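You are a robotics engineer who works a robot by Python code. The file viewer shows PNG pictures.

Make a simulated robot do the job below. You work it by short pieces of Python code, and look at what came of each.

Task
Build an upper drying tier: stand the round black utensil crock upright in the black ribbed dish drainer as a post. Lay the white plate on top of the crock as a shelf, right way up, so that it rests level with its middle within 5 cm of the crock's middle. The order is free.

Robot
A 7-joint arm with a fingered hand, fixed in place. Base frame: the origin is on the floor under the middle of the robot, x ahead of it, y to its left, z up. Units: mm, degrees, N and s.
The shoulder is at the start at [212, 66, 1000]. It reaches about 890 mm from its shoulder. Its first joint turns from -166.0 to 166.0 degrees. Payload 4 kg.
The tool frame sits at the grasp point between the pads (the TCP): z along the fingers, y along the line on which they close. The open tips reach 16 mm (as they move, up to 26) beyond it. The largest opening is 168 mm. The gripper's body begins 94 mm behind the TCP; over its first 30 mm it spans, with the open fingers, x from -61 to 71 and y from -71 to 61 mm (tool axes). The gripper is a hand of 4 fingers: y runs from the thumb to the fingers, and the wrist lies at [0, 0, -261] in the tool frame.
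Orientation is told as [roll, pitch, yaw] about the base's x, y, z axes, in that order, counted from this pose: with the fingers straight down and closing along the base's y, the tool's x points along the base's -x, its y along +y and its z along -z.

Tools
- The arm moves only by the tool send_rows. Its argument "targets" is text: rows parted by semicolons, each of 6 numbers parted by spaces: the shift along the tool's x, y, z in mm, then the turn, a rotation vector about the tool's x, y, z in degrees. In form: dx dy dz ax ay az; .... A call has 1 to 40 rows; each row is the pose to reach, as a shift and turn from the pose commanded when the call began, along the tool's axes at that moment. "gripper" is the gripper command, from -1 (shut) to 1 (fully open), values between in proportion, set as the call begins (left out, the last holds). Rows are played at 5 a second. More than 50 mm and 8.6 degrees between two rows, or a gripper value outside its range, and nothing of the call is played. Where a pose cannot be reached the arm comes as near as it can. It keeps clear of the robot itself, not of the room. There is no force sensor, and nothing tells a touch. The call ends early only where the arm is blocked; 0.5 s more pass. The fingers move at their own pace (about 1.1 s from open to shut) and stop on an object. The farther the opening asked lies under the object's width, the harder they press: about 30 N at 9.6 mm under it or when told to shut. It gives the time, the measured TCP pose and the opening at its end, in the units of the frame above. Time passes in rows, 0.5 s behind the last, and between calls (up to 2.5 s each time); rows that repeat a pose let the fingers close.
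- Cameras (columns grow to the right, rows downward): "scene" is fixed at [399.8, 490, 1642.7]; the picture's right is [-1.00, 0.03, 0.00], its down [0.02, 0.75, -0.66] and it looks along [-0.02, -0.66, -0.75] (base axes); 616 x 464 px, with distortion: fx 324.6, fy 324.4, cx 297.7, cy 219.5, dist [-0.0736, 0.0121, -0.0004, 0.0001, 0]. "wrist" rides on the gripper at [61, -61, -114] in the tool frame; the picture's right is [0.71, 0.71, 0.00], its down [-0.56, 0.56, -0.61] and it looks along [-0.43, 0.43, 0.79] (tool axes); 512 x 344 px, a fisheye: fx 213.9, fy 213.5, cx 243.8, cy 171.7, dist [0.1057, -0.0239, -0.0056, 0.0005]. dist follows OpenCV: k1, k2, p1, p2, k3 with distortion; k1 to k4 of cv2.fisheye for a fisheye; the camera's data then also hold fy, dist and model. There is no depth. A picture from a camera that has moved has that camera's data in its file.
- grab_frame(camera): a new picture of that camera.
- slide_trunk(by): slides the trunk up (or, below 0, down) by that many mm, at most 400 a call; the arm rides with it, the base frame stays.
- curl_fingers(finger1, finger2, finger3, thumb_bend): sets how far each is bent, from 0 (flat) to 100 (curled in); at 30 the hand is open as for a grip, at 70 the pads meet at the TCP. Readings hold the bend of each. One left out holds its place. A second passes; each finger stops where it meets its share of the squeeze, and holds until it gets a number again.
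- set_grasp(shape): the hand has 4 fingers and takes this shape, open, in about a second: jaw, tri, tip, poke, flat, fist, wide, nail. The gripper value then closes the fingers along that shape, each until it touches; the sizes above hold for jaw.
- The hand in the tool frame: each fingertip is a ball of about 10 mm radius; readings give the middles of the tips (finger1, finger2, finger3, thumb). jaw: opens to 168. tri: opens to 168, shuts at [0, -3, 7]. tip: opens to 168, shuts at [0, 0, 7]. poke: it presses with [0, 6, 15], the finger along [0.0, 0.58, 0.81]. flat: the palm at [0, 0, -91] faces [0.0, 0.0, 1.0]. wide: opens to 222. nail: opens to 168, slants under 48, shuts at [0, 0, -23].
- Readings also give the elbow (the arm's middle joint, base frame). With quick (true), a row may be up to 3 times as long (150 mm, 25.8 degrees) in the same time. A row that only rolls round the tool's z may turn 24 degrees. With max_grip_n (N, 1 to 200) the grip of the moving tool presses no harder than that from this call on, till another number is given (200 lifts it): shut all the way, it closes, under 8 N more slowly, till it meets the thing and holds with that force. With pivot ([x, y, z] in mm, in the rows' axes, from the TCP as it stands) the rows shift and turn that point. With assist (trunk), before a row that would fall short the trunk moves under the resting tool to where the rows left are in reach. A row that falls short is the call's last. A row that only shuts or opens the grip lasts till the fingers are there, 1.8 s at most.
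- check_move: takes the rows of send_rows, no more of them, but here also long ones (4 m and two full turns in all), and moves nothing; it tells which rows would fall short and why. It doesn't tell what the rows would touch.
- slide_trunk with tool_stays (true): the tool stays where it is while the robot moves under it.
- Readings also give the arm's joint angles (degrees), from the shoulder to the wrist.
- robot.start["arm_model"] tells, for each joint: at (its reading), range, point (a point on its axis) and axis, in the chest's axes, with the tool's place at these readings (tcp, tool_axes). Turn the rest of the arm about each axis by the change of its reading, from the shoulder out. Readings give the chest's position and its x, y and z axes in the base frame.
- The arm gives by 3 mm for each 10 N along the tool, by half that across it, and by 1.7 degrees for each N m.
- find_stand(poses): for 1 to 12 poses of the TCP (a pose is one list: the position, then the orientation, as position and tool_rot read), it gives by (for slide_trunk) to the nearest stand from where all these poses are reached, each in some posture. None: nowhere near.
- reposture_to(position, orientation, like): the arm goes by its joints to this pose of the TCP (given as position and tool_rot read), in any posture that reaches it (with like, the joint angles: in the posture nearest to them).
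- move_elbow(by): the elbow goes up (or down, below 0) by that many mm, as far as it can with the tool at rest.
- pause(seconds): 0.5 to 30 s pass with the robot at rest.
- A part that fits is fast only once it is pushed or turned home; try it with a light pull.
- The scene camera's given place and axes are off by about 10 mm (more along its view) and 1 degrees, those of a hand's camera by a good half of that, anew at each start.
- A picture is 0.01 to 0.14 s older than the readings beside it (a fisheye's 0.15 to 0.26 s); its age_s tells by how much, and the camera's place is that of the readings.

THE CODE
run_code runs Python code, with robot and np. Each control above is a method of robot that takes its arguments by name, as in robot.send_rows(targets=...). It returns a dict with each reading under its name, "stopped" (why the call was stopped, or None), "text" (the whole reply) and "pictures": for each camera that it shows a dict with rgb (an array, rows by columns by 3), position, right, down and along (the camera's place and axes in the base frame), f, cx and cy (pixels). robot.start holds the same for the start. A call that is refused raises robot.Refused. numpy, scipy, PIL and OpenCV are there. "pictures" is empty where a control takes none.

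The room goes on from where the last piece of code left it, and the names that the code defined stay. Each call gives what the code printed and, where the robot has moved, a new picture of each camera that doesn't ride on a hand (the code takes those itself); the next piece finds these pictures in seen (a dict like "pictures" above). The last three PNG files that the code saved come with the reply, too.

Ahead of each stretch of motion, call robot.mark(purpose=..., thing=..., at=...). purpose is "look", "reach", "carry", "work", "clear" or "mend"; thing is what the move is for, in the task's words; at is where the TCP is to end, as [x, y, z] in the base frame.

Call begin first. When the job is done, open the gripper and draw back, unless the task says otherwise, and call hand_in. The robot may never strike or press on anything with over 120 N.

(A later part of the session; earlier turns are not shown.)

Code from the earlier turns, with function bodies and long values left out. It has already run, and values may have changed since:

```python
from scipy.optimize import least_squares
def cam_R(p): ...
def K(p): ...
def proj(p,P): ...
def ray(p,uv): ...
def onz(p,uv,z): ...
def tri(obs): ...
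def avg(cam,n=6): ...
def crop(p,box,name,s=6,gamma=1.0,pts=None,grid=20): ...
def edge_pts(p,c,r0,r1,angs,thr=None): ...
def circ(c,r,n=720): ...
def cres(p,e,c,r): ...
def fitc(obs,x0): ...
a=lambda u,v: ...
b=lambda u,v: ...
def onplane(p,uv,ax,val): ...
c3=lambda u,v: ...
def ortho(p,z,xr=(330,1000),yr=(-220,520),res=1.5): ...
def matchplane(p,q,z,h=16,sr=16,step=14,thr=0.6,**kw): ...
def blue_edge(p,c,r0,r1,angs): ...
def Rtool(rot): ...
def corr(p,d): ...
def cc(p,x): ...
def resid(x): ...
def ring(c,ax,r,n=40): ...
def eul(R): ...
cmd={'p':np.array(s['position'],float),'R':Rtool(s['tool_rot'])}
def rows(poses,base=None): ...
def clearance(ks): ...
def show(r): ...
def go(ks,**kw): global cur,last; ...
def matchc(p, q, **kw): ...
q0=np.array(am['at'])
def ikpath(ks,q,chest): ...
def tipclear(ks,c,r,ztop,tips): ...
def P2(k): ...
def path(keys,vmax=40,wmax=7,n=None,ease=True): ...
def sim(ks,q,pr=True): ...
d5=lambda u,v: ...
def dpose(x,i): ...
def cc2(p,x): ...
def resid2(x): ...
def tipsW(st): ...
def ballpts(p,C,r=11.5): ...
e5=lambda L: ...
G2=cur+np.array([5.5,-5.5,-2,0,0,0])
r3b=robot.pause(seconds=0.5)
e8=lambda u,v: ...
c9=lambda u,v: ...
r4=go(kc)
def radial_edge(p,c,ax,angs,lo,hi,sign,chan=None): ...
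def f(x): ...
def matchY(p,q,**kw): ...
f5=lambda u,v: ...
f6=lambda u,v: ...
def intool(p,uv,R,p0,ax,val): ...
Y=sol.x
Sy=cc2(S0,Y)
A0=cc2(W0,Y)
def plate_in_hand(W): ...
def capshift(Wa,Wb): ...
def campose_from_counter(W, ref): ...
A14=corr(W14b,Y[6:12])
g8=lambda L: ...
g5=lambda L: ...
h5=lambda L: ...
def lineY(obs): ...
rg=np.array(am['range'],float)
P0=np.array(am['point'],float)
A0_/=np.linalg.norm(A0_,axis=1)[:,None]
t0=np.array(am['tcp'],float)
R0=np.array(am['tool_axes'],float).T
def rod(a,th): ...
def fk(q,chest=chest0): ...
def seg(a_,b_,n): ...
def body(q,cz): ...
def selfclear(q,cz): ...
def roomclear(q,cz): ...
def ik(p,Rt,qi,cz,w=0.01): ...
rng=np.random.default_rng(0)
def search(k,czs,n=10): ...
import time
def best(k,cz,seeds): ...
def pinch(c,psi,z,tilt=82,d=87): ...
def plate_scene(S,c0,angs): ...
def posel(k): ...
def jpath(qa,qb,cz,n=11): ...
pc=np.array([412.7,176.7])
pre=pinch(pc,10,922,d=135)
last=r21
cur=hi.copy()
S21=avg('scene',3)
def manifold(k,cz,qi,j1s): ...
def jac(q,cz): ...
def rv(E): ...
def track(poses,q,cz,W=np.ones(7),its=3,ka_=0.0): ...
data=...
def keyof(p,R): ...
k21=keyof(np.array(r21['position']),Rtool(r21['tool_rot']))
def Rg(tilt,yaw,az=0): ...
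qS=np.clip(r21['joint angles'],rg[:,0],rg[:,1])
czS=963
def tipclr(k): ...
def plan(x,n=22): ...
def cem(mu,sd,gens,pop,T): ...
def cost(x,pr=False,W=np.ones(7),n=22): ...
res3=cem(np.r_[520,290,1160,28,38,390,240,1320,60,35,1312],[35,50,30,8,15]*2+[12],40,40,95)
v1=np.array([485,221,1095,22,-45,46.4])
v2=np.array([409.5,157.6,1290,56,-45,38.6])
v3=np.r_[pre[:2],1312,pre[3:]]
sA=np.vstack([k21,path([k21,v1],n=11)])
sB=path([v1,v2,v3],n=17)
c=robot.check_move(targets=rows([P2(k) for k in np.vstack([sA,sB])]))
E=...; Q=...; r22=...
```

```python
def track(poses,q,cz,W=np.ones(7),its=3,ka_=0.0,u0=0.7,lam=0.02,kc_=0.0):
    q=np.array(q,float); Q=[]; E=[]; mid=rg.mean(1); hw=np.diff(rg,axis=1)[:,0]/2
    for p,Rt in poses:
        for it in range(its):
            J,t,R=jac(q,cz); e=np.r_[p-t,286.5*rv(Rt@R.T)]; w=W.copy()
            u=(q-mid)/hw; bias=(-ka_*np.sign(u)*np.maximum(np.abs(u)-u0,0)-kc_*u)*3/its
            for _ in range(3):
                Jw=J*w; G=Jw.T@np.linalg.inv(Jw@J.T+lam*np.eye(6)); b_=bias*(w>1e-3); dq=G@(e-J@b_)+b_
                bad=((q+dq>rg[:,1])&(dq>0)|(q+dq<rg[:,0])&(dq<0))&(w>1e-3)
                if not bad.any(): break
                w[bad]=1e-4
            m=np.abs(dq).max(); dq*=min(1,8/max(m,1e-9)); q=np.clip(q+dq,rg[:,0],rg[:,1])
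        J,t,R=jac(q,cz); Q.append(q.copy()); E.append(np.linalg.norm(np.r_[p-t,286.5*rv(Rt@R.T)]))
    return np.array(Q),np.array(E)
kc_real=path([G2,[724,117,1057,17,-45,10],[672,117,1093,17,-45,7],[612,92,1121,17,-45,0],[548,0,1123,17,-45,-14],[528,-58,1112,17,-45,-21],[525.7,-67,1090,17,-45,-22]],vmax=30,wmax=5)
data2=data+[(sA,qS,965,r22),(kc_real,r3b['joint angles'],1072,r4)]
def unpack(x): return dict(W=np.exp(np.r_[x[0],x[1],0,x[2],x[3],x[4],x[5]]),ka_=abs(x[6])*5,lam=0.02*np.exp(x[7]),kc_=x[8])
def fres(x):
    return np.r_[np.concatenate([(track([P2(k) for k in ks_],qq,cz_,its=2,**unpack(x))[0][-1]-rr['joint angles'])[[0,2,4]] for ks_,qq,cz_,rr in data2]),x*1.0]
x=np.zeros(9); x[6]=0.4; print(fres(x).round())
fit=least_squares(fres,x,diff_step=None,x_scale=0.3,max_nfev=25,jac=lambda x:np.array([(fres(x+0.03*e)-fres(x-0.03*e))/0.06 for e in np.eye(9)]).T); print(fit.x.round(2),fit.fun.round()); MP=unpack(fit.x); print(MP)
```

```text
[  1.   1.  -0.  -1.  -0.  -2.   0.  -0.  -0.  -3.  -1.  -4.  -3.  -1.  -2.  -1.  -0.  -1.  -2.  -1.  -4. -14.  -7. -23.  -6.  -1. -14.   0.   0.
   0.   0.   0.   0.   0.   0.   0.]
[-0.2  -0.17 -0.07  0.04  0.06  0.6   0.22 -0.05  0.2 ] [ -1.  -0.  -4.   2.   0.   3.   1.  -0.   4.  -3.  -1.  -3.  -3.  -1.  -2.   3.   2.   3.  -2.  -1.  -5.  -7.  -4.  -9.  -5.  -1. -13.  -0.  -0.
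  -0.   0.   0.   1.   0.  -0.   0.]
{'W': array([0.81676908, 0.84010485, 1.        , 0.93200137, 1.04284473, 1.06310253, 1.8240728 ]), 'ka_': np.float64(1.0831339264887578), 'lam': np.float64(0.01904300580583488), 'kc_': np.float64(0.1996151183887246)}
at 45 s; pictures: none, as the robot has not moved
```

```python
def rodB(a_,th):
    Kx=np.array([[0,-a_[2],a_[1]],[a_[2],0,-a_[0]],[-a_[1],a_[0],0]],float); return np.eye(3)+np.sin(th)[:,None,None]*Kx+(1-np.cos(th))[:,None,None]*(Kx@Kx)
def fkB(Q,cz):
    N=len(Q); R=np.tile(np.eye(3),(N,1,1)); T=np.tile([0,0,float(cz)],(N,1)); P=np.zeros((N,7,3)); A=np.zeros((N,7,3))
    for i in range(7):
        P[:,i]=R@P0[i]+T; A[:,i]=R@A0_[i]; r=rodB(A0_[i],np.radians(Q[:,i]-q0[i])); T=T+np.einsum('nij,nj->ni',R,P0[i]-r@P0[i]); R=R@r
    return P,A,R@t0+T,R@R0
def RgB(Kk): return rodB([0,0,1],np.radians(Kk[:,5]))@rodB([0,1,0],np.radians(-Kk[:,3]))@rodB([0,0,1],np.radians(Kk[:,4]))@np.diag([-1.,1,-1])
def trackB(KS,q,cz,W,kc_,its=2):
    N,n,_=KS.shape; Q=np.tile(q,(N,1)).astype(float); mid=rg.mean(1); hw=np.diff(rg,axis=1)[:,0]/2; QQ=[];EE=[];PP=[]
    for j in range(n):
        p=KS[:,j,:3]; Rt=RgB(KS[:,j])
        for it in range(its+1):
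            P,A,t,R=fkB(Q,cz); E=Rt@R.transpose(0,2,1); e=np.c_[p-t,143.25*np.c_[E[:,2,1]-E[:,1,2],E[:,0,2]-E[:,2,0],E[:,1,0]-E[:,0,1]]]
            if it==its: break
            J=np.concatenate([np.cross(A,t[:,None]-P),A*286.5],2).transpose(0,2,1)*np.pi/180
            u=(Q-mid)/hw; b_=(-1.5*np.sign(u)*np.maximum(np.abs(u)-0.7,0)-kc_[:,None]*u)*3/its
            w=W*np.where((np.abs(u)>0.995),0.02,1)
            Jw=J*w[:,None,:]; dq=np.einsum('nij,ni->nj',Jw,np.linalg.solve(Jw@J.transpose(0,2,1)+0.02*np.eye(6),(e-np.einsum('nij,nj->ni',J,b_))[...,None])[...,0])+b_
            dq*=np.minimum(1,8/np.abs(dq).max(1))[:,None]; Q=np.clip(Q+dq,rg[:,0],rg[:,1])
        QQ.append(Q); EE.append(np.linalg.norm(e,axis=1)); PP.append(P)
    return np.stack(QQ,1),np.stack(EE,1),np.stack(PP,1)
MW=np.array([[1,1,1,1,1,1,1],MP['W'],[.6,.7,1,1,1.5,1.5,2.5],[1,1,1,1,2.5,2.5,2.5],[.6,1,1,1,1,1,1]],float); MK=np.array([0,0.2,0,0,0])
def planB(x,n=24):
    V=x[:-1].reshape(-1,5); return path([cur]+[np.r_[v[:4],-45,v[4]] for v in V]+[np.r_[pre[:2],x[-1],pre[3:]]],n=n,ease=False)
def costB(Xs,pr=False):
    czS=last['chest position'][2]; qS=np.array(last['joint angles']); m=len(MW)
    KS=np.array([planB(x) for x in Xs]); K2=np.repeat(KS,m,0)
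    Q,E,P=trackB(K2,qS,czS,np.tile(MW,(len(Xs),1)),np.tile(MK,len(Xs)))
    mg=np.minimum(Q-rg[:,0],rg[:,1]-Q).min(2)
    pts=P[:,:,3:6]; pole=np.hypot(pts[...,0]+103,pts[...,1]-133).min(2)-75
    c=0.2*np.maximum(E-2,0).sum(1)+0.5*np.maximum(0,12-mg[:,-1])+0.25*np.maximum(5-mg,0).sum(1)+0.02*np.maximum(50-pole,0).sum(1)+0.03*np.abs(Q[:,-1,0]+14)+0.01*np.abs(np.diff(Q,axis=1)).max(2).sum(1)
    c=c.reshape(-1,m); L=np.linalg.norm(np.diff(np.concatenate([np.tile(cur,(len(Xs),1,1)),KS],1)*[1,1,1,4,4,4],axis=1),axis=2).sum(1)
    tc=np.array([[tipclr(k) for k in ks[::2]] for ks in KS]); rel=Xs[:,-1]-czS
    if pr:
        for j in range(0,KS.shape[1]): print(KS[0,j].round(),Q[0,j].round(),Q[2,j].round(),mg[:m,j].min().round(),E[:m,j].max().round(1))
    return 0.5*(c.max(1)+c.mean(1))+L/100+0.05*np.maximum(10-tc,0).sum(1)+0.3*np.maximum(0,rel-350)+0.1*np.maximum(0,310-rel)+0.03*np.maximum(KS[:,:,1]-420,0).sum(1)
def cemB(mu,sd,gens,pop,T):
    t_=time.time(); C=np.diag(np.array(sd,float)**2); mu=np.array(mu,float); bx,bc=mu,1e9
    for g in range(gens):
        Xs=rng.multivariate_normal(mu,C,pop); cs=costB(Xs); i=np.argsort(cs)[:pop//6]
        if cs[i[0]]<bc: bx,bc=Xs[i[0]],cs[i[0]]
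        D=Xs[i]-mu; C=0.6*C+0.4*D.T@D/len(i); mu=Xs[i].mean(0)
        if time.time()-t_>T: break
    return bx,bc,g
res4=cemB([480,250,1150,40,45,400,200,1280,65,40,1310],[70,80,70,18,25]*2+[10],45,120,90); print(res4); costB(res4[0][None],True)
```

```text
(array([ 399.00190853,  274.68814234, 1165.3622108 ,   38.31225652,   67.27491449,  390.31064922,  146.23727281, 1278.724433  ,   69.05114783,
         52.38058746, 1312.76408251]), np.float64(7.970751497066427), 44)
[ 466.  238. 1105.   24.  -45.   52.] [ 43. -90.  11.  60. -16.  84. -33.] [ 43. -91.  12.  60. -13.  84. -35.] 31.0 0.8
[ 448.  251. 1116.   26.  -45.   56.] [ 35. -82.   4.  68. -24.  81. -29.] [ 36. -84.   5.  67. -25.  81. -28.] 34.0 1.6
[ 432.  261. 1126.   29.  -45.   60.] [ 31. -77.   1.  69. -37.  79. -21.] [ 33. -78.   3.  67. -40.  79. -19.] 36.0 1.4
[ 417.  268. 1138.   32.  -45.   64.] [ 30. -74.   0.  68. -48.  77. -14.] [ 31. -75.   2.  67. -50.  77. -12.] 32.0 0.8
[ 407.  273. 1149.   34.  -45.   66.] [ 30. -74.  -1.  68. -53.  75. -12.] [ 31. -75.   0.  67. -53.  75. -11.] 30.0 0.2
[ 400.  275. 1161.   37.  -45.   67.] [ 31. -75.  -2.  69. -51.  72. -14.] [ 32. -76.  -2.  68. -51.  72. -14.] 33.0 0.1
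[ 398.  273. 1173.   40.  -45.   67.] [ 32. -76.  -5.  72. -47.  70. -18.] [ 33. -77.  -5.  71. -46.  70. -18.] 37.0 0.1
[ 397.  263. 1187.   44.  -45.   66.] [ 34. -76.  -9.  74. -45.  67. -20.] [ 34. -77.  -9.  74. -44.  67. -20.] 39.0 0.0
[ 396.  246. 1203.   48.  -45.   65.] [ 37. -76. -12.  77. -46.  63. -21.] [ 37. -77. -12.  77. -45.  63. -21.] 38.0 0.1
[ 395.  225. 1219.   52.  -45.   64.] [ 41. -76. -15.  79. -48.  59. -20.] [ 41. -76. -16.  79. -48.  59. -20.] 35.0 0.1
[ 394.  202. 1234.   56.  -45.   62.] [ 47. -76. -18.  81. -50.  55. -20.] [ 46. -74. -18.  81. -51.  55. -19.] 32.0 0.0
[ 394.  181. 1249.   60.  -45.   60.] [ 51. -75. -21.  83. -53.  50. -20.] [ 50. -73. -21.  83. -54.  50. -19.] 29.0 0.0
[ 393.  162. 1262.   64.  -45.   57.] [ 55. -74. -23.  85. -53.  46. -20.] [ 53. -71. -24.  85. -55.  46. -19.] 28.0 0.0
[ 392.  150. 1272.   67.  -45.   55.] [ 56. -73. -27.  88. -51.  44. -21.] [ 54. -70. -28.  88. -53.  44. -20.] 30.0 0.0
[ 390.  146. 1279.   69.  -45.   52.] [ 51. -71. -33.  93. -44.  45. -23.] [ 51. -70. -33.  93. -45.  44. -23.] 36.0 0.1
[ 386.  146. 1285.   71.  -45.   49.] [ 40. -64. -41.  98. -36.  48. -25.] [ 40. -65. -41.  98. -35.  48. -26.] 41.0 2.0
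[ 380.  146. 1291.   73.  -45.   46.] [ 28. -52. -49. 101. -35.  51. -23.] [ 28. -52. -49. 101. -34.  51. -24.] 34.0 1.7
[ 370.  147. 1296.   75.  -45.   42.] [ 20. -40. -54. 101. -37.  53. -20.] [ 21. -40. -54. 101. -38.  53. -19.] 29.0 0.5
[ 359.  147. 1301.   77.  -45.   37.] [ 13. -29. -59. 101. -39.  56. -16.] [ 15. -29. -58. 100. -42.  55. -14.] 25.0 0.2
[ 346.  147. 1305.   78.  -45.   33.] [  7. -19. -63.  99. -42.  59. -12.] [ 11. -19. -62.  98. -47.  57.  -8.] 21.0 0.1
[ 331.  148. 1308.   80.  -45.   27.] [  2. -10. -66.  97. -45.  62.  -7.] [  7. -11. -64.  95. -52.  60.  -2.] 18.0 0.0
[ 315.  150. 1311.   81.  -45.   22.] [ -3.  -1. -68.  94. -48.  66.  -3.] [  4.  -3. -66.  91. -58.  63.   6.] 16.0 0.0
[ 297.  151. 1312.   82.  -45.   16.] [ -9.   8. -69.  90. -50.  71.   2.] [ -1.   4. -66.  85. -64.  69.  14.] 15.0 0.0
[ 280.  153. 1313.   82.  -45.   10.] [-16.  17. -70.  86. -53.  76.   6.] [ -8.  12. -65.  79. -70.  75.  23.] 14.0 0.1
at 45 s; pictures: none, as the robot has not moved
```

```python
V=res4[0][:-1].reshape(-1,5)
sB=path([cur]+[np.r_[v[:4],-45,v[4]] for v in V]+[np.r_[pre[:2],1313,pre[3:]]],n=26)
c=robot.check_move(targets=rows([P2(k) for k in sB])); print(c['text'])
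if c['text'].startswith('every'):
    robot.mark(purpose='reach',thing='white plate',at=[280,153,922])
    r23=go(sB); print(r23['text'])
```

```text
every row is in reach
fingertips at the last pose, as now bent (base frame): [[277.0, 183.0, 1283.0], [286.0, 184.0, 1341.0], [296.0, 127.0, 1341.0], [287.0, 124.0, 1283.0]]
{'stopped': None, 'clock': 50.4, 'position': [279.9, 151.9, 1312.7], 'tool_rot': [79.0, -44.5, -72.2], 'finger_gap': 64.4, 'bend': [55.0, 55.0, 55.0, 54.0], 'fingertips': [[41.8, 0.3, 7.1], [-0.4, 41.5, 6.8], [-40.6, 0.0, 7.0], [-0.5, -41.8, 5.0]], 'joint angles': [-15.2, 16.3, -69.9, 86.3, -53.5, 76.1, 6.2], 'elbow': [-11.5, 48.4, 1093.8], 'chest position': [-0.1, -0.5, 969.0]}
err [ 0.1 -1.4 -0.3] [ 0.   -0.18  0.05]
clock: 50.4
position: [279.9, 151.9, 1312.7]
tool_rot: [79.0, -44.5, -72.2]
finger_gap: 64.4
shape: wide
bend: [55.0, 55.0, 55.0, 54.0]
fingertips: [[41.8, 0.3, 7.1], [-0.4, 41.5, 6.8], [-40.6, 0.0, 7.0], [-0.5, -41.8, 5.0]]
joint angles: [-15.2, 16.3, -69.9, 86.3, -53.5, 76.1, 6.2]
elbow: [-11.5, 48.4, 1093.8]
joints allow a turn about the tool's z of: [110.0, -200.0]
trunk travel left (down, up): [-452.0, 138.0]
chest position: [-0.1, -0.5, 969.0]
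chest axes: [[1.0, 0.0, 0.0], [0.0, 1.0, 0.0], [0.0, 0.0, 1.0]]
at 50 s; pictures: scene
```

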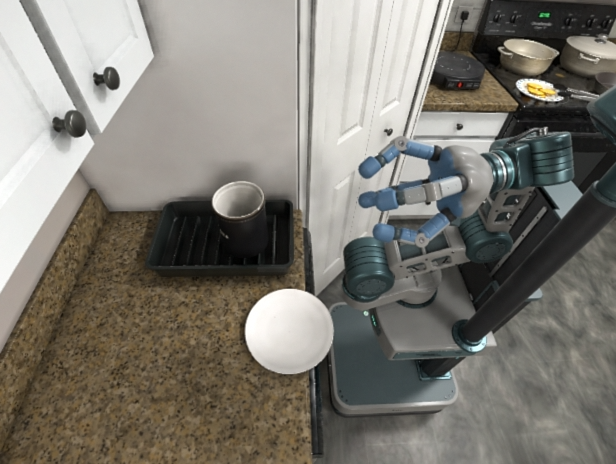

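```python
robot.mark(purpose='reach',thing='white plate',at=[280,153,922])
r24=robot.slide_trunk(by=-391); show(r24); last=r24
cur=cur+[0,0,-391,0,0,0]; cmd['p'],cmd['R']=P2(cur); print(cur)
print(robot.check_move(targets='0 0 0 0 0 0')['text'],(cmd['p']+np.array(r24['fingertips'])@cmd['R'].T).round())
S24=avg('scene',4); W24=avg('wrist',6); A24=corr(W24,Y[6:12])
crop(W24,(0,0,512,344),'b.png',s=3,pts=[proj(A24,circ([pc[0],pc[1],927.5],99.9,90)),proj(A24,circ([pc[0],pc[1],907],55,60))])
```

```text
{'stopped': None, 'clock': 55.9, 'position': [278.8, 153.8, 921.9], 'tool_rot': [79.0, -44.5, -72.2], 'finger_gap': 64.4, 'bend': [55.0, 55.0, 55.0, 54.0], 'fingertips': [[41.8, 0.3, 7.1], [-0.4, 41.5, 6.8], [-40.6, 0.0, 7.0], [-0.5, -41.8, 5.0]], 'joint angles': [-15.4, 16.4, -70.1, 86.6, -53.2, 76.1, 5.9], 'elbow': [-11.9, 48.9, 700.2], 'chest position': [0.3, 0.0, 579.4]}
[279.75095334 153.25749601 922.          82.         -45.          10.        ]
every row is in reach
fingertips at the last pose, as now bent (base frame): [[277.0, 183.0, 891.0], [285.0, 184.0, 950.0], [295.0, 126.0, 950.0], [286.0, 124.0, 892.0]] [[277. 183. 892.]
 [285. 184. 950.]
 [295. 127. 949.]
 [286. 124. 892.]]
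at 56 s; pictures: scene, b.png
```

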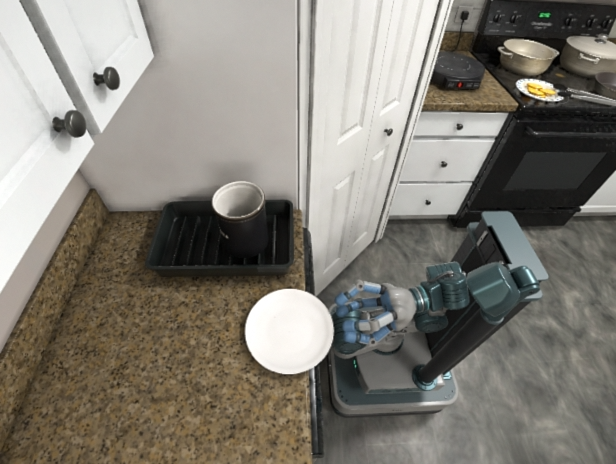

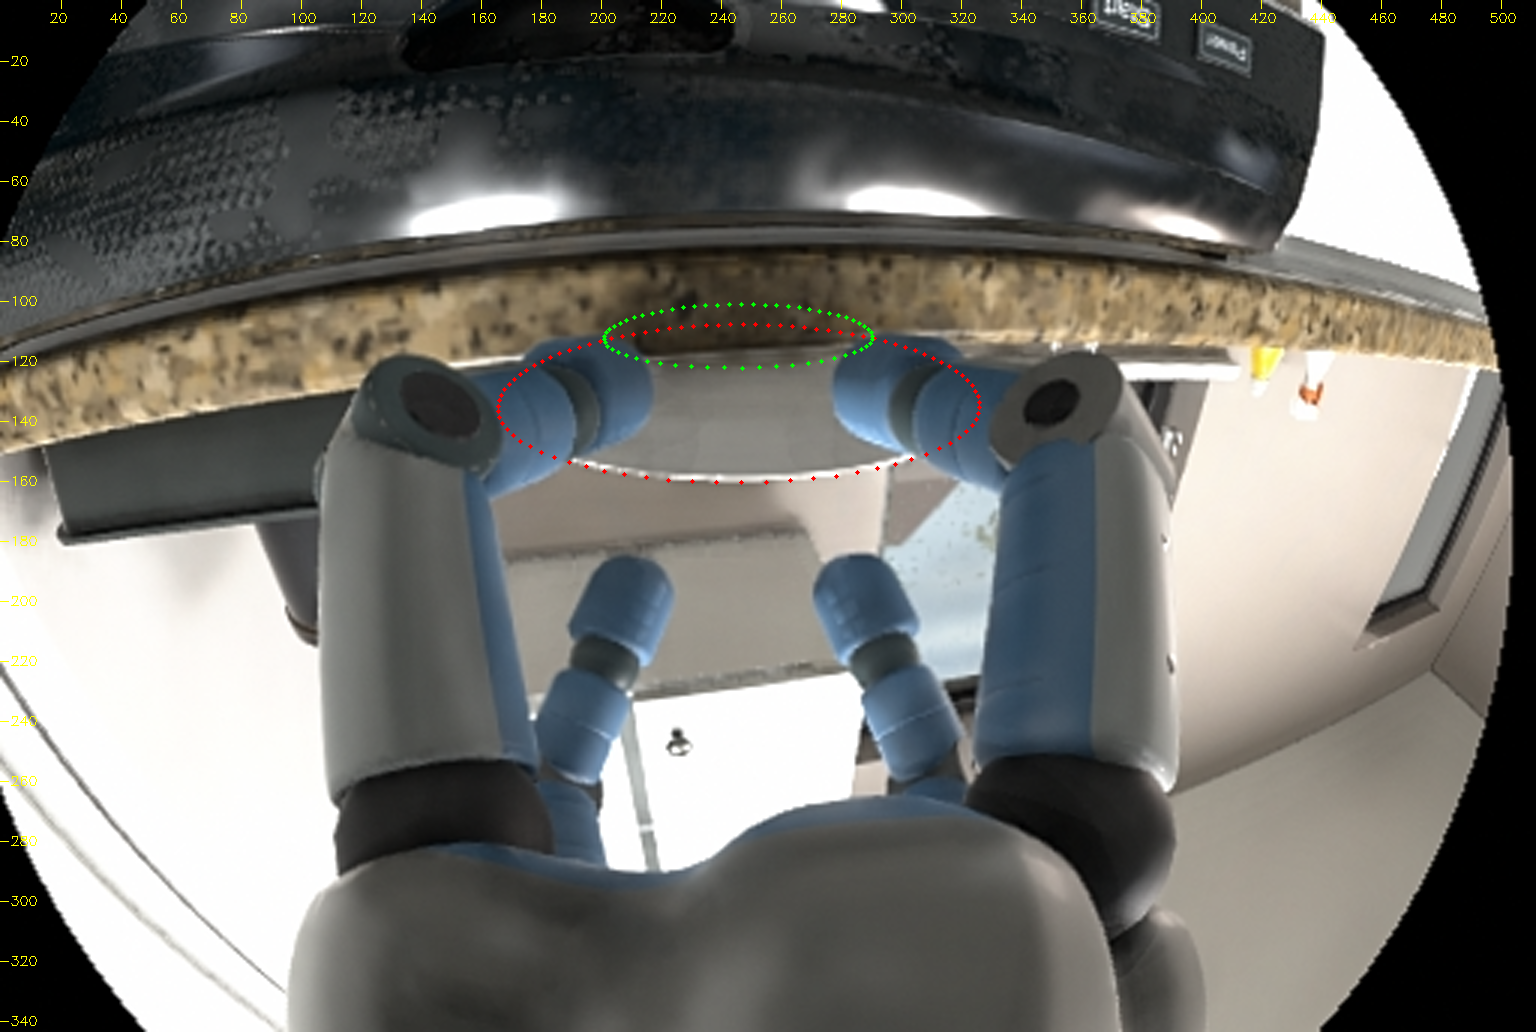

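```python
def stretch(p,box,name,s,lo,hi,pts=None):
    q=dict(p); q['rgb']=np.clip((p['rgb'].astype(float)-lo)/(hi-lo)*255,0,255).astype(np.uint8); crop(q,box,name,s=s,pts=pts,grid=10)
stretch(W24,(180,85,315,170),'a.png',11,20,170)
stretch(W24,(180,85,315,170),'b.png',11,20,170,pts=[proj(A24,circ([pc[0],pc[1],907],r,120)) for r in (45,50,55,60)])
stretch(S21,(238,283,340,382),'c.png',12,215,255,pts=[proj(Sy,circ([pc[0],pc[1],z],r,30)) for r,z in ((60,912),(70,913),(80,916),(90,922))])
print(lineY([(A0,g8([(300,80),(470,215),(1080,770),(1200,880)])),(A14,g5([(230,217),(500,206),(950,231),(1400,318)])),(A24,np.array([(300,272),(750,213),(1200,245)])/3-.33)]))
print('counter lower edge',onplane(A24,np.array([(300,300),(750,253),(1200,272)])/3-.33,0,368).round(1))
```

```text
(array([356.3, 858. ]), array([  3.8,   3.1,   3.7,   2. ,   0.2,   0.1,   0.1,   0. , -45.5,  22.5,   9.9]))
counter lower edge [[368.   22.6 871.9]
 [368.  172.7 870.4]
 [368.  373.5 869.8]]
at 56 s; pictures: a.png, b.png, c.png
```

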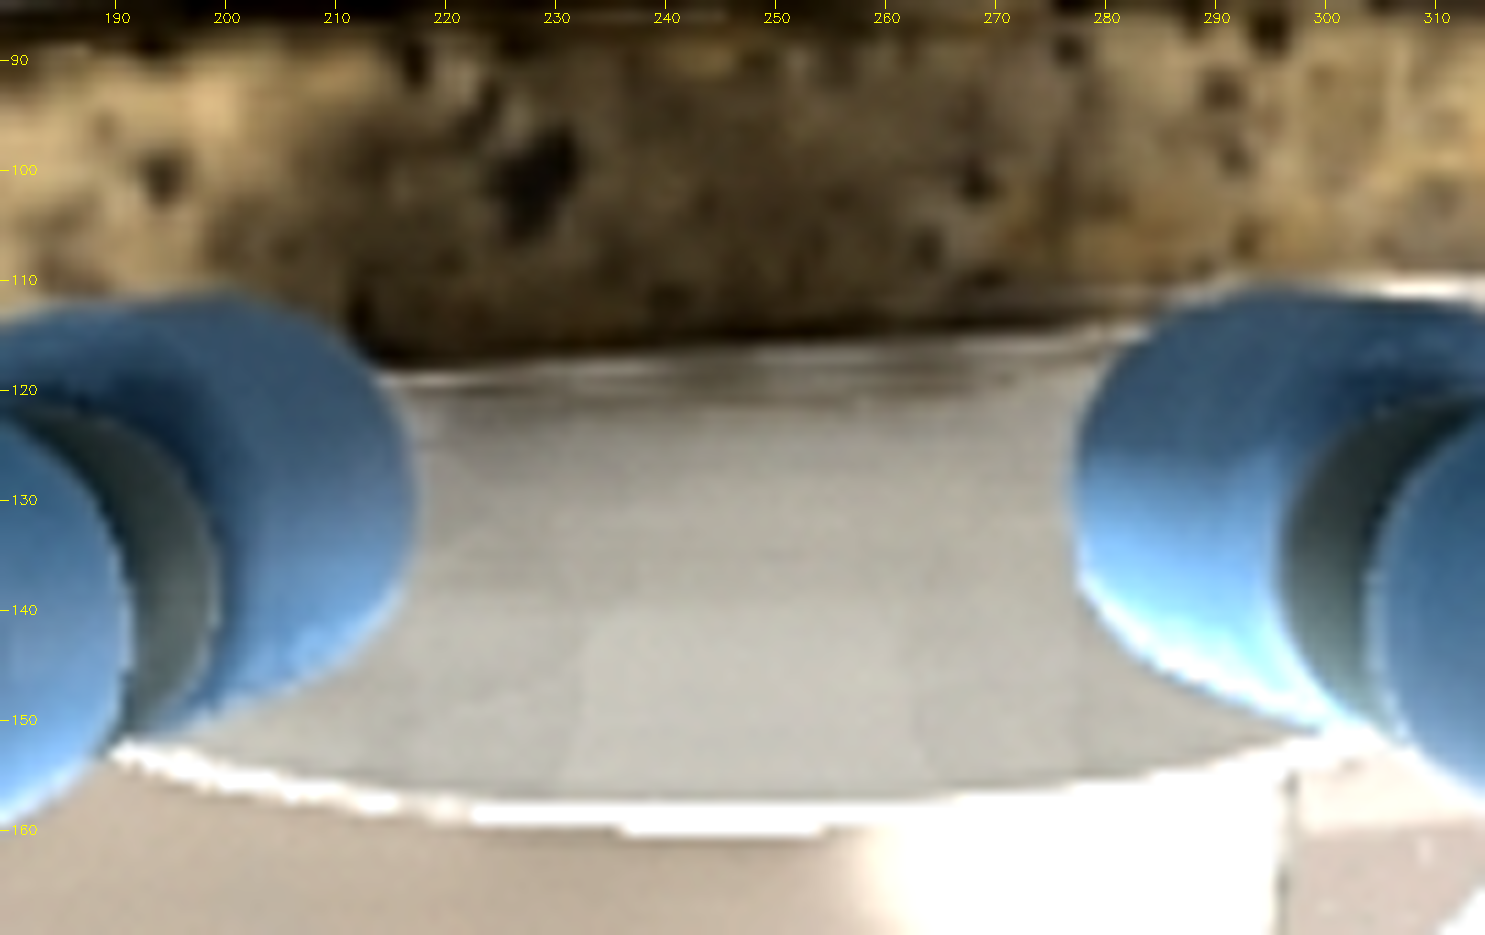

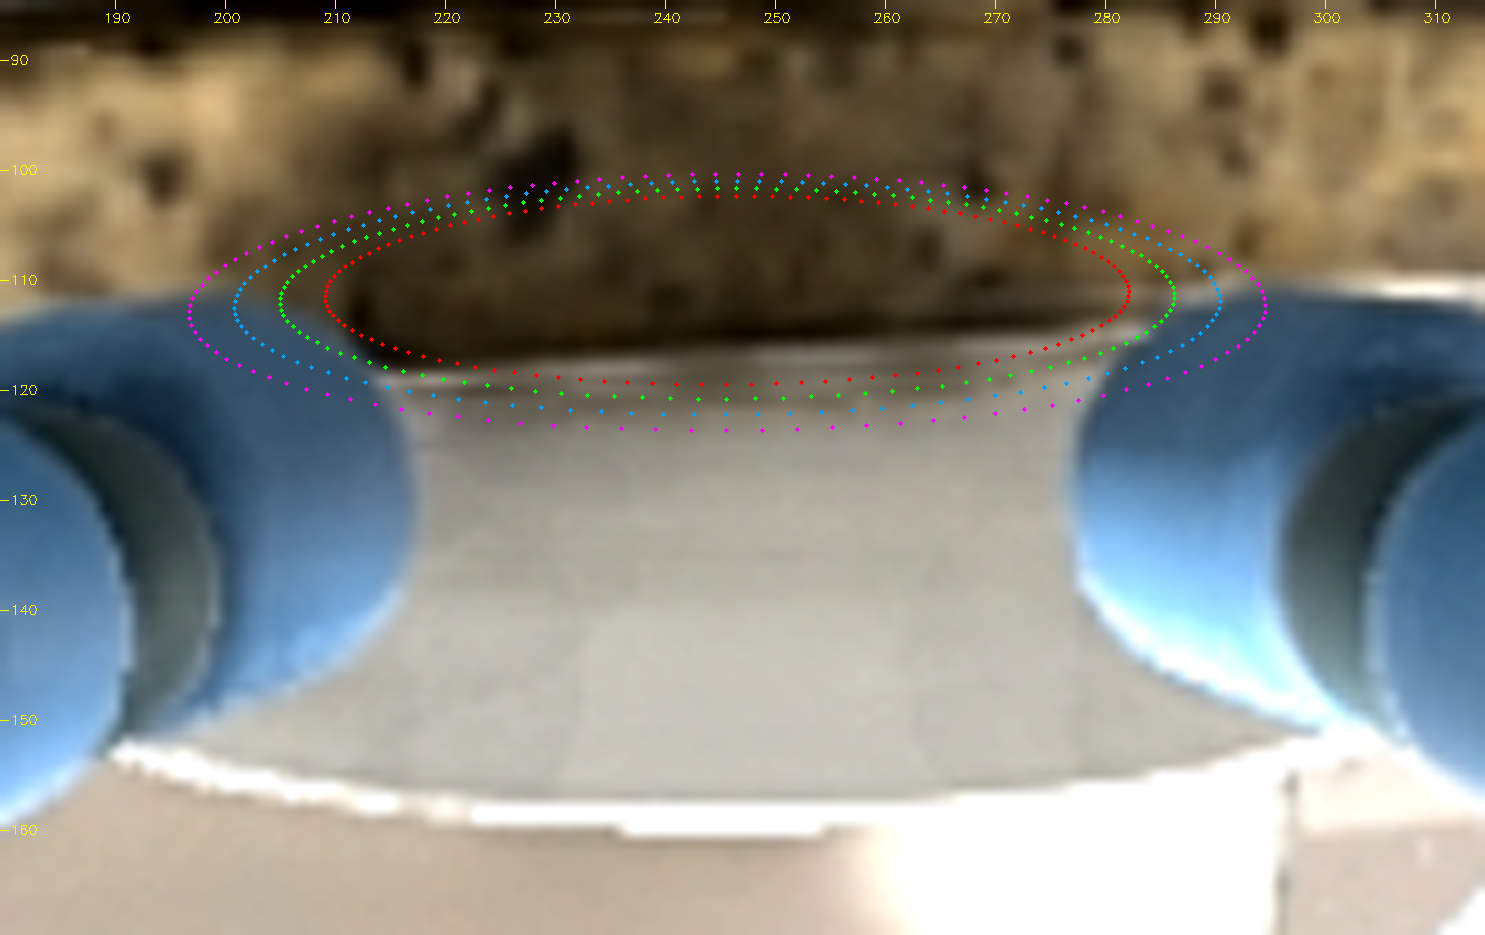

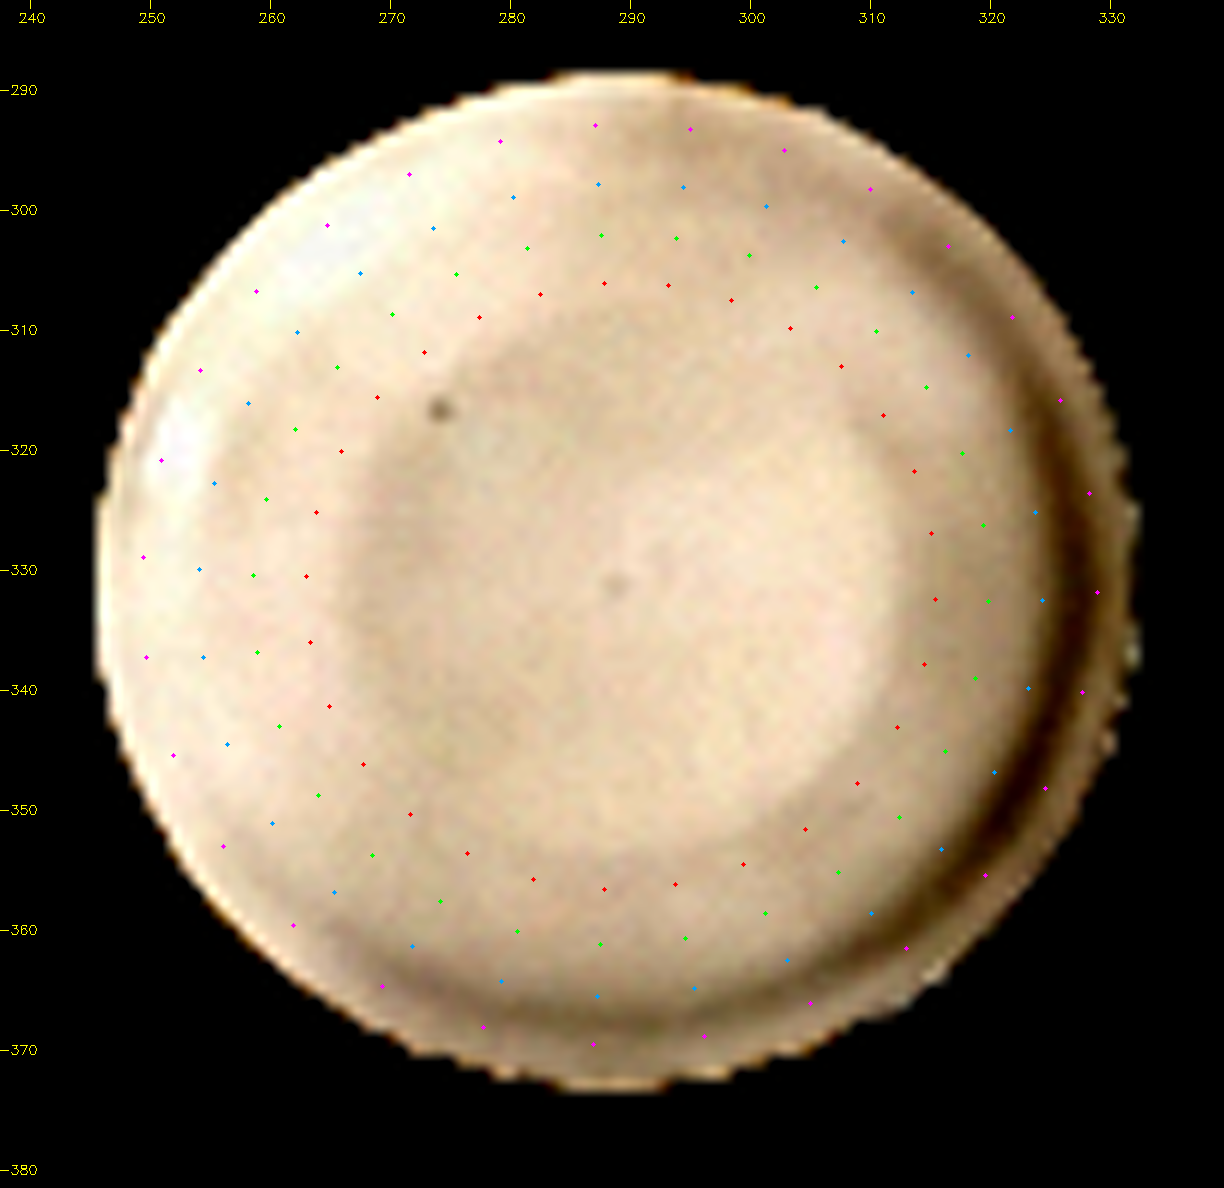

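```python
Gq=pinch(pc,10,918.5,tilt=90,d=84)
kq=path([cur,pinch(pc,10,920,tilt=88,d=115),Gq],n=8)
Q,E=track([P2(k) for k in kq],r24['joint angles'],579,ka_=2); print(Q[-1].round(),E.max(),selfclear(Q[-1],579),roomclear(Q[-1],579))
c=robot.check_move(targets=rows([P2(k) for k in kq])); print(c['text'])
# the carry that is to follow, as seen from the chest (trunk raised by 150 first)
if c['text'].startswith('every'):
    robot.mark(purpose='reach',thing='white plate',at=Gq[:3].round().tolist())
    r25=go(kq)
    S25=avg('scene',4); W25=avg('wrist',6); A25=corr(W25,Y[6:12])
    print(plate_scene(S25,[413,177,927.5],list(range(50,300,5))), tipsW(r25).round(1))
    crop(W25,(100,40,400,280),'b.png',s=5,pts=[proj(A25,circ([pc[0],pc[1],927.5],99.9,90)),proj(A25,circ([pc[0],pc[1],907],51,60))])
    crop(S25,(235,265,415,385),'a.png',s=7)
```

```text
[ -1.  19. -78. 101. -54.  54.   3.] 0.0029888938397469437 26.374382015981013 52.044307539831806
every row is in reach
fingertips at the last pose, as now bent (base frame): [[331.0, 192.0, 889.0], [331.0, 192.0, 948.0], [342.0, 135.0, 947.0], [341.0, 134.0, 889.0]]
{'stopped': None, 'clock': 57.8, 'position': [329.2, 161.4, 917.7], 'tool_rot': [89.6, -45.1, -80.0], 'finger_gap': 64.4, 'bend': [55.0, 55.0, 55.0, 54.0], 'fingertips': [[41.8, 0.3, 7.1], [-0.4, 41.5, 6.8], [-40.6, 0.0, 7.0], [-0.5, -41.8, 5.0]], 'joint angles': [-2.0, 19.8, -77.7, 101.1, -53.1, 54.6, 2.2], 'elbow': [-9.7, 83.7, 669.5], 'chest position': [0.3, 0.0, 579.4]}
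err [-0.8 -0.7 -0.8] [-0.15  0.26 -0.28]
(array([413. , 176.6]), np.float64(0.31)) [[331.  191.9 888.3]
 [331.1 191.3 947.2]
 [341.1 134.4 946.4]
 [339.  132.7 888.5]]
at 58 s; pictures: scene, b.png, a.png
```

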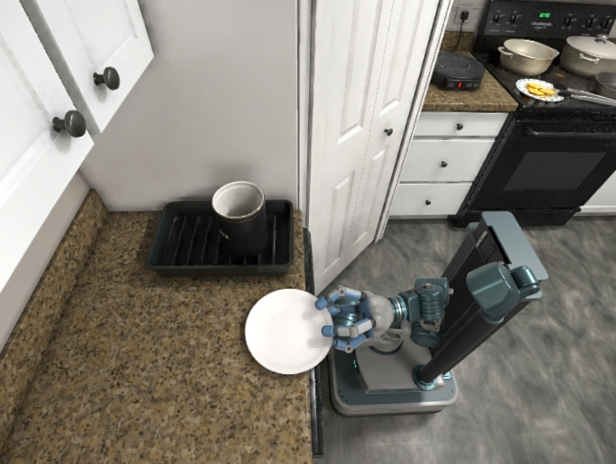

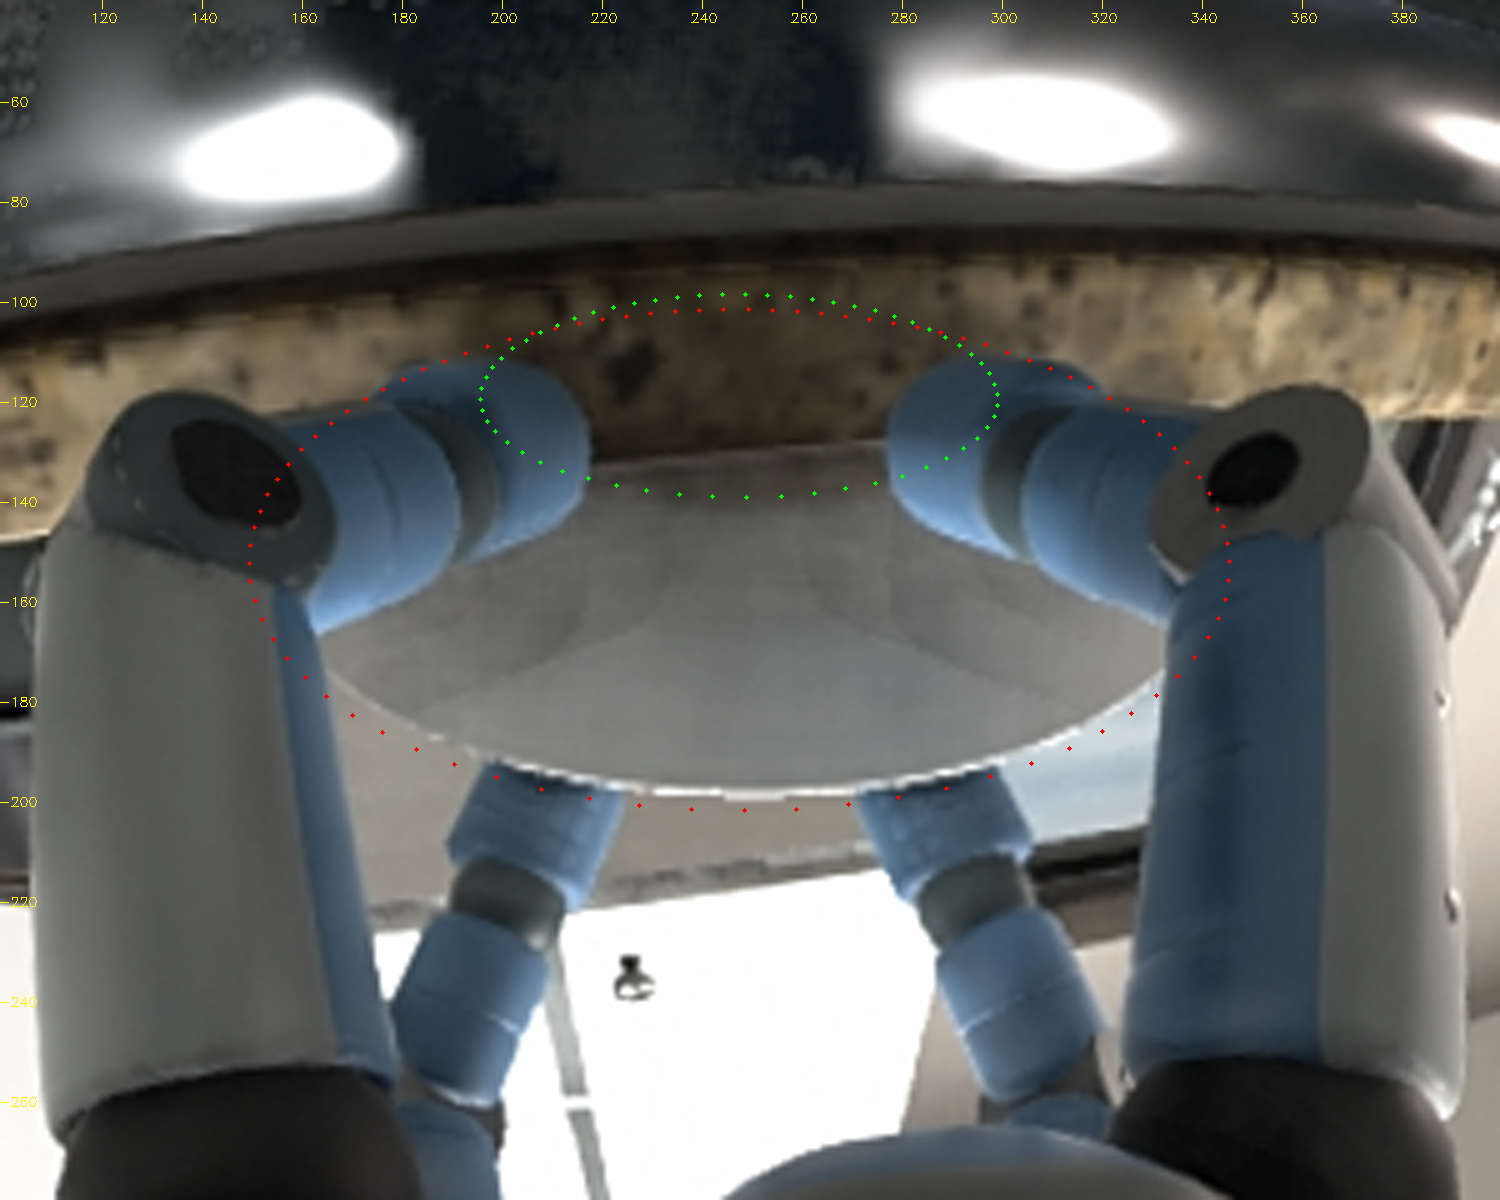

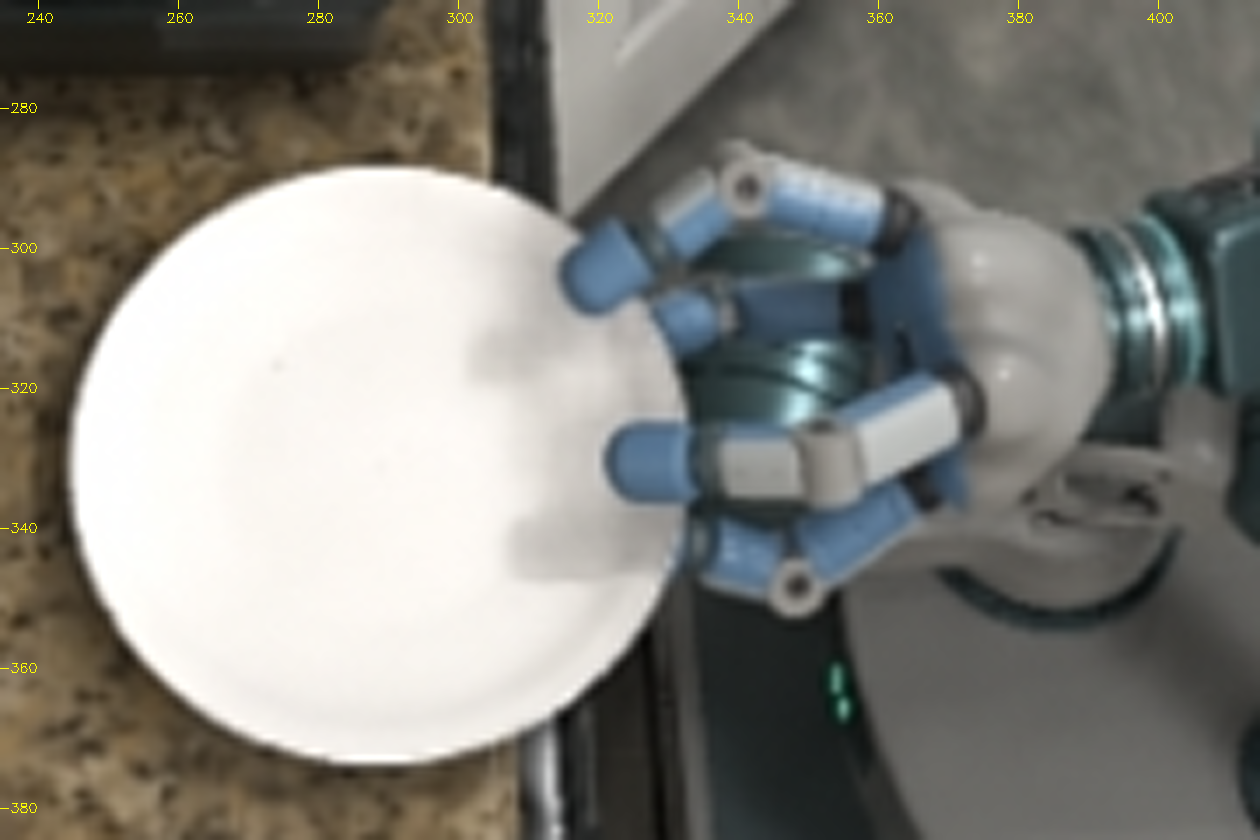

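```python
r26=go([cur],gripper=-1)
r27=robot.pause(seconds=1.0); show(r27); last=r27
S27=avg('scene',4); W27=avg('wrist',6); A27=corr(W27,Y[6:12])
print(plate_scene(S27,[413,177,927.5],list(range(50,300,5))), tipsW(r27).round(1))
crop(W27,(100,40,400,280),'b.png',s=5,pts=[proj(A27,circ([pc[0],pc[1],927.5],99.9,90)),proj(A27,circ([pc[0],pc[1],907],51,60))])
crop(S27,(235,265,415,385),'a.png',s=7,pts=[proj(Sy,circ([pc[0],pc[1],927.5],99.9,60))])
```

```text
{'stopped': None, 'clock': 61.3, 'position': [330.2, 161.6, 917.5], 'tool_rot': [89.0, -45.2, -79.5], 'finger_gap': 11.2, 'bend': [70.0, 68.0, 69.0, 68.0], 'fingertips': [[11.3, 0.0, 5.6], [0.2, 13.5, 6.0], [-12.5, 0.6, 5.0], [-0.3, -10.6, 3.8]], 'joint angles': [-2.2, 19.7, -77.4, 100.8, -53.2, 55.1, 2.2], 'elbow': [-10.1, 81.7, 671.1], 'chest position': [0.4, 0.0, 579.4]}
err [ 0.2 -0.5 -1. ] [-0.32  0.66 -0.21]
{'stopped': None, 'clock': 62.3, 'position': [330.2, 161.6, 917.5], 'tool_rot': [89.0, -45.2, -79.5], 'finger_gap': 11.2, 'bend': [70.0, 68.0, 69.0, 68.0], 'fingertips': [[11.3, 0.0, 5.6], [0.2, 13.5, 6.0], [-12.5, 0.6, 5.0], [-0.3, -10.6, 3.8]], 'joint angles': [-2.2, 19.7, -77.4, 100.8, -53.2, 55.1, 2.2], 'elbow': [-10.1, 81.7, 671.1], 'chest position': [0.4, 0.0, 579.4]}
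(array([411.9, 174.8]), np.float64(0.57)) [[334.3 170.4 909.4]
 [334.6 172.2 926.8]
 [336.7 154.2 926.7]
 [335.2 154.6 910.2]]
at 62 s; pictures: scene, b.png, a.png
```

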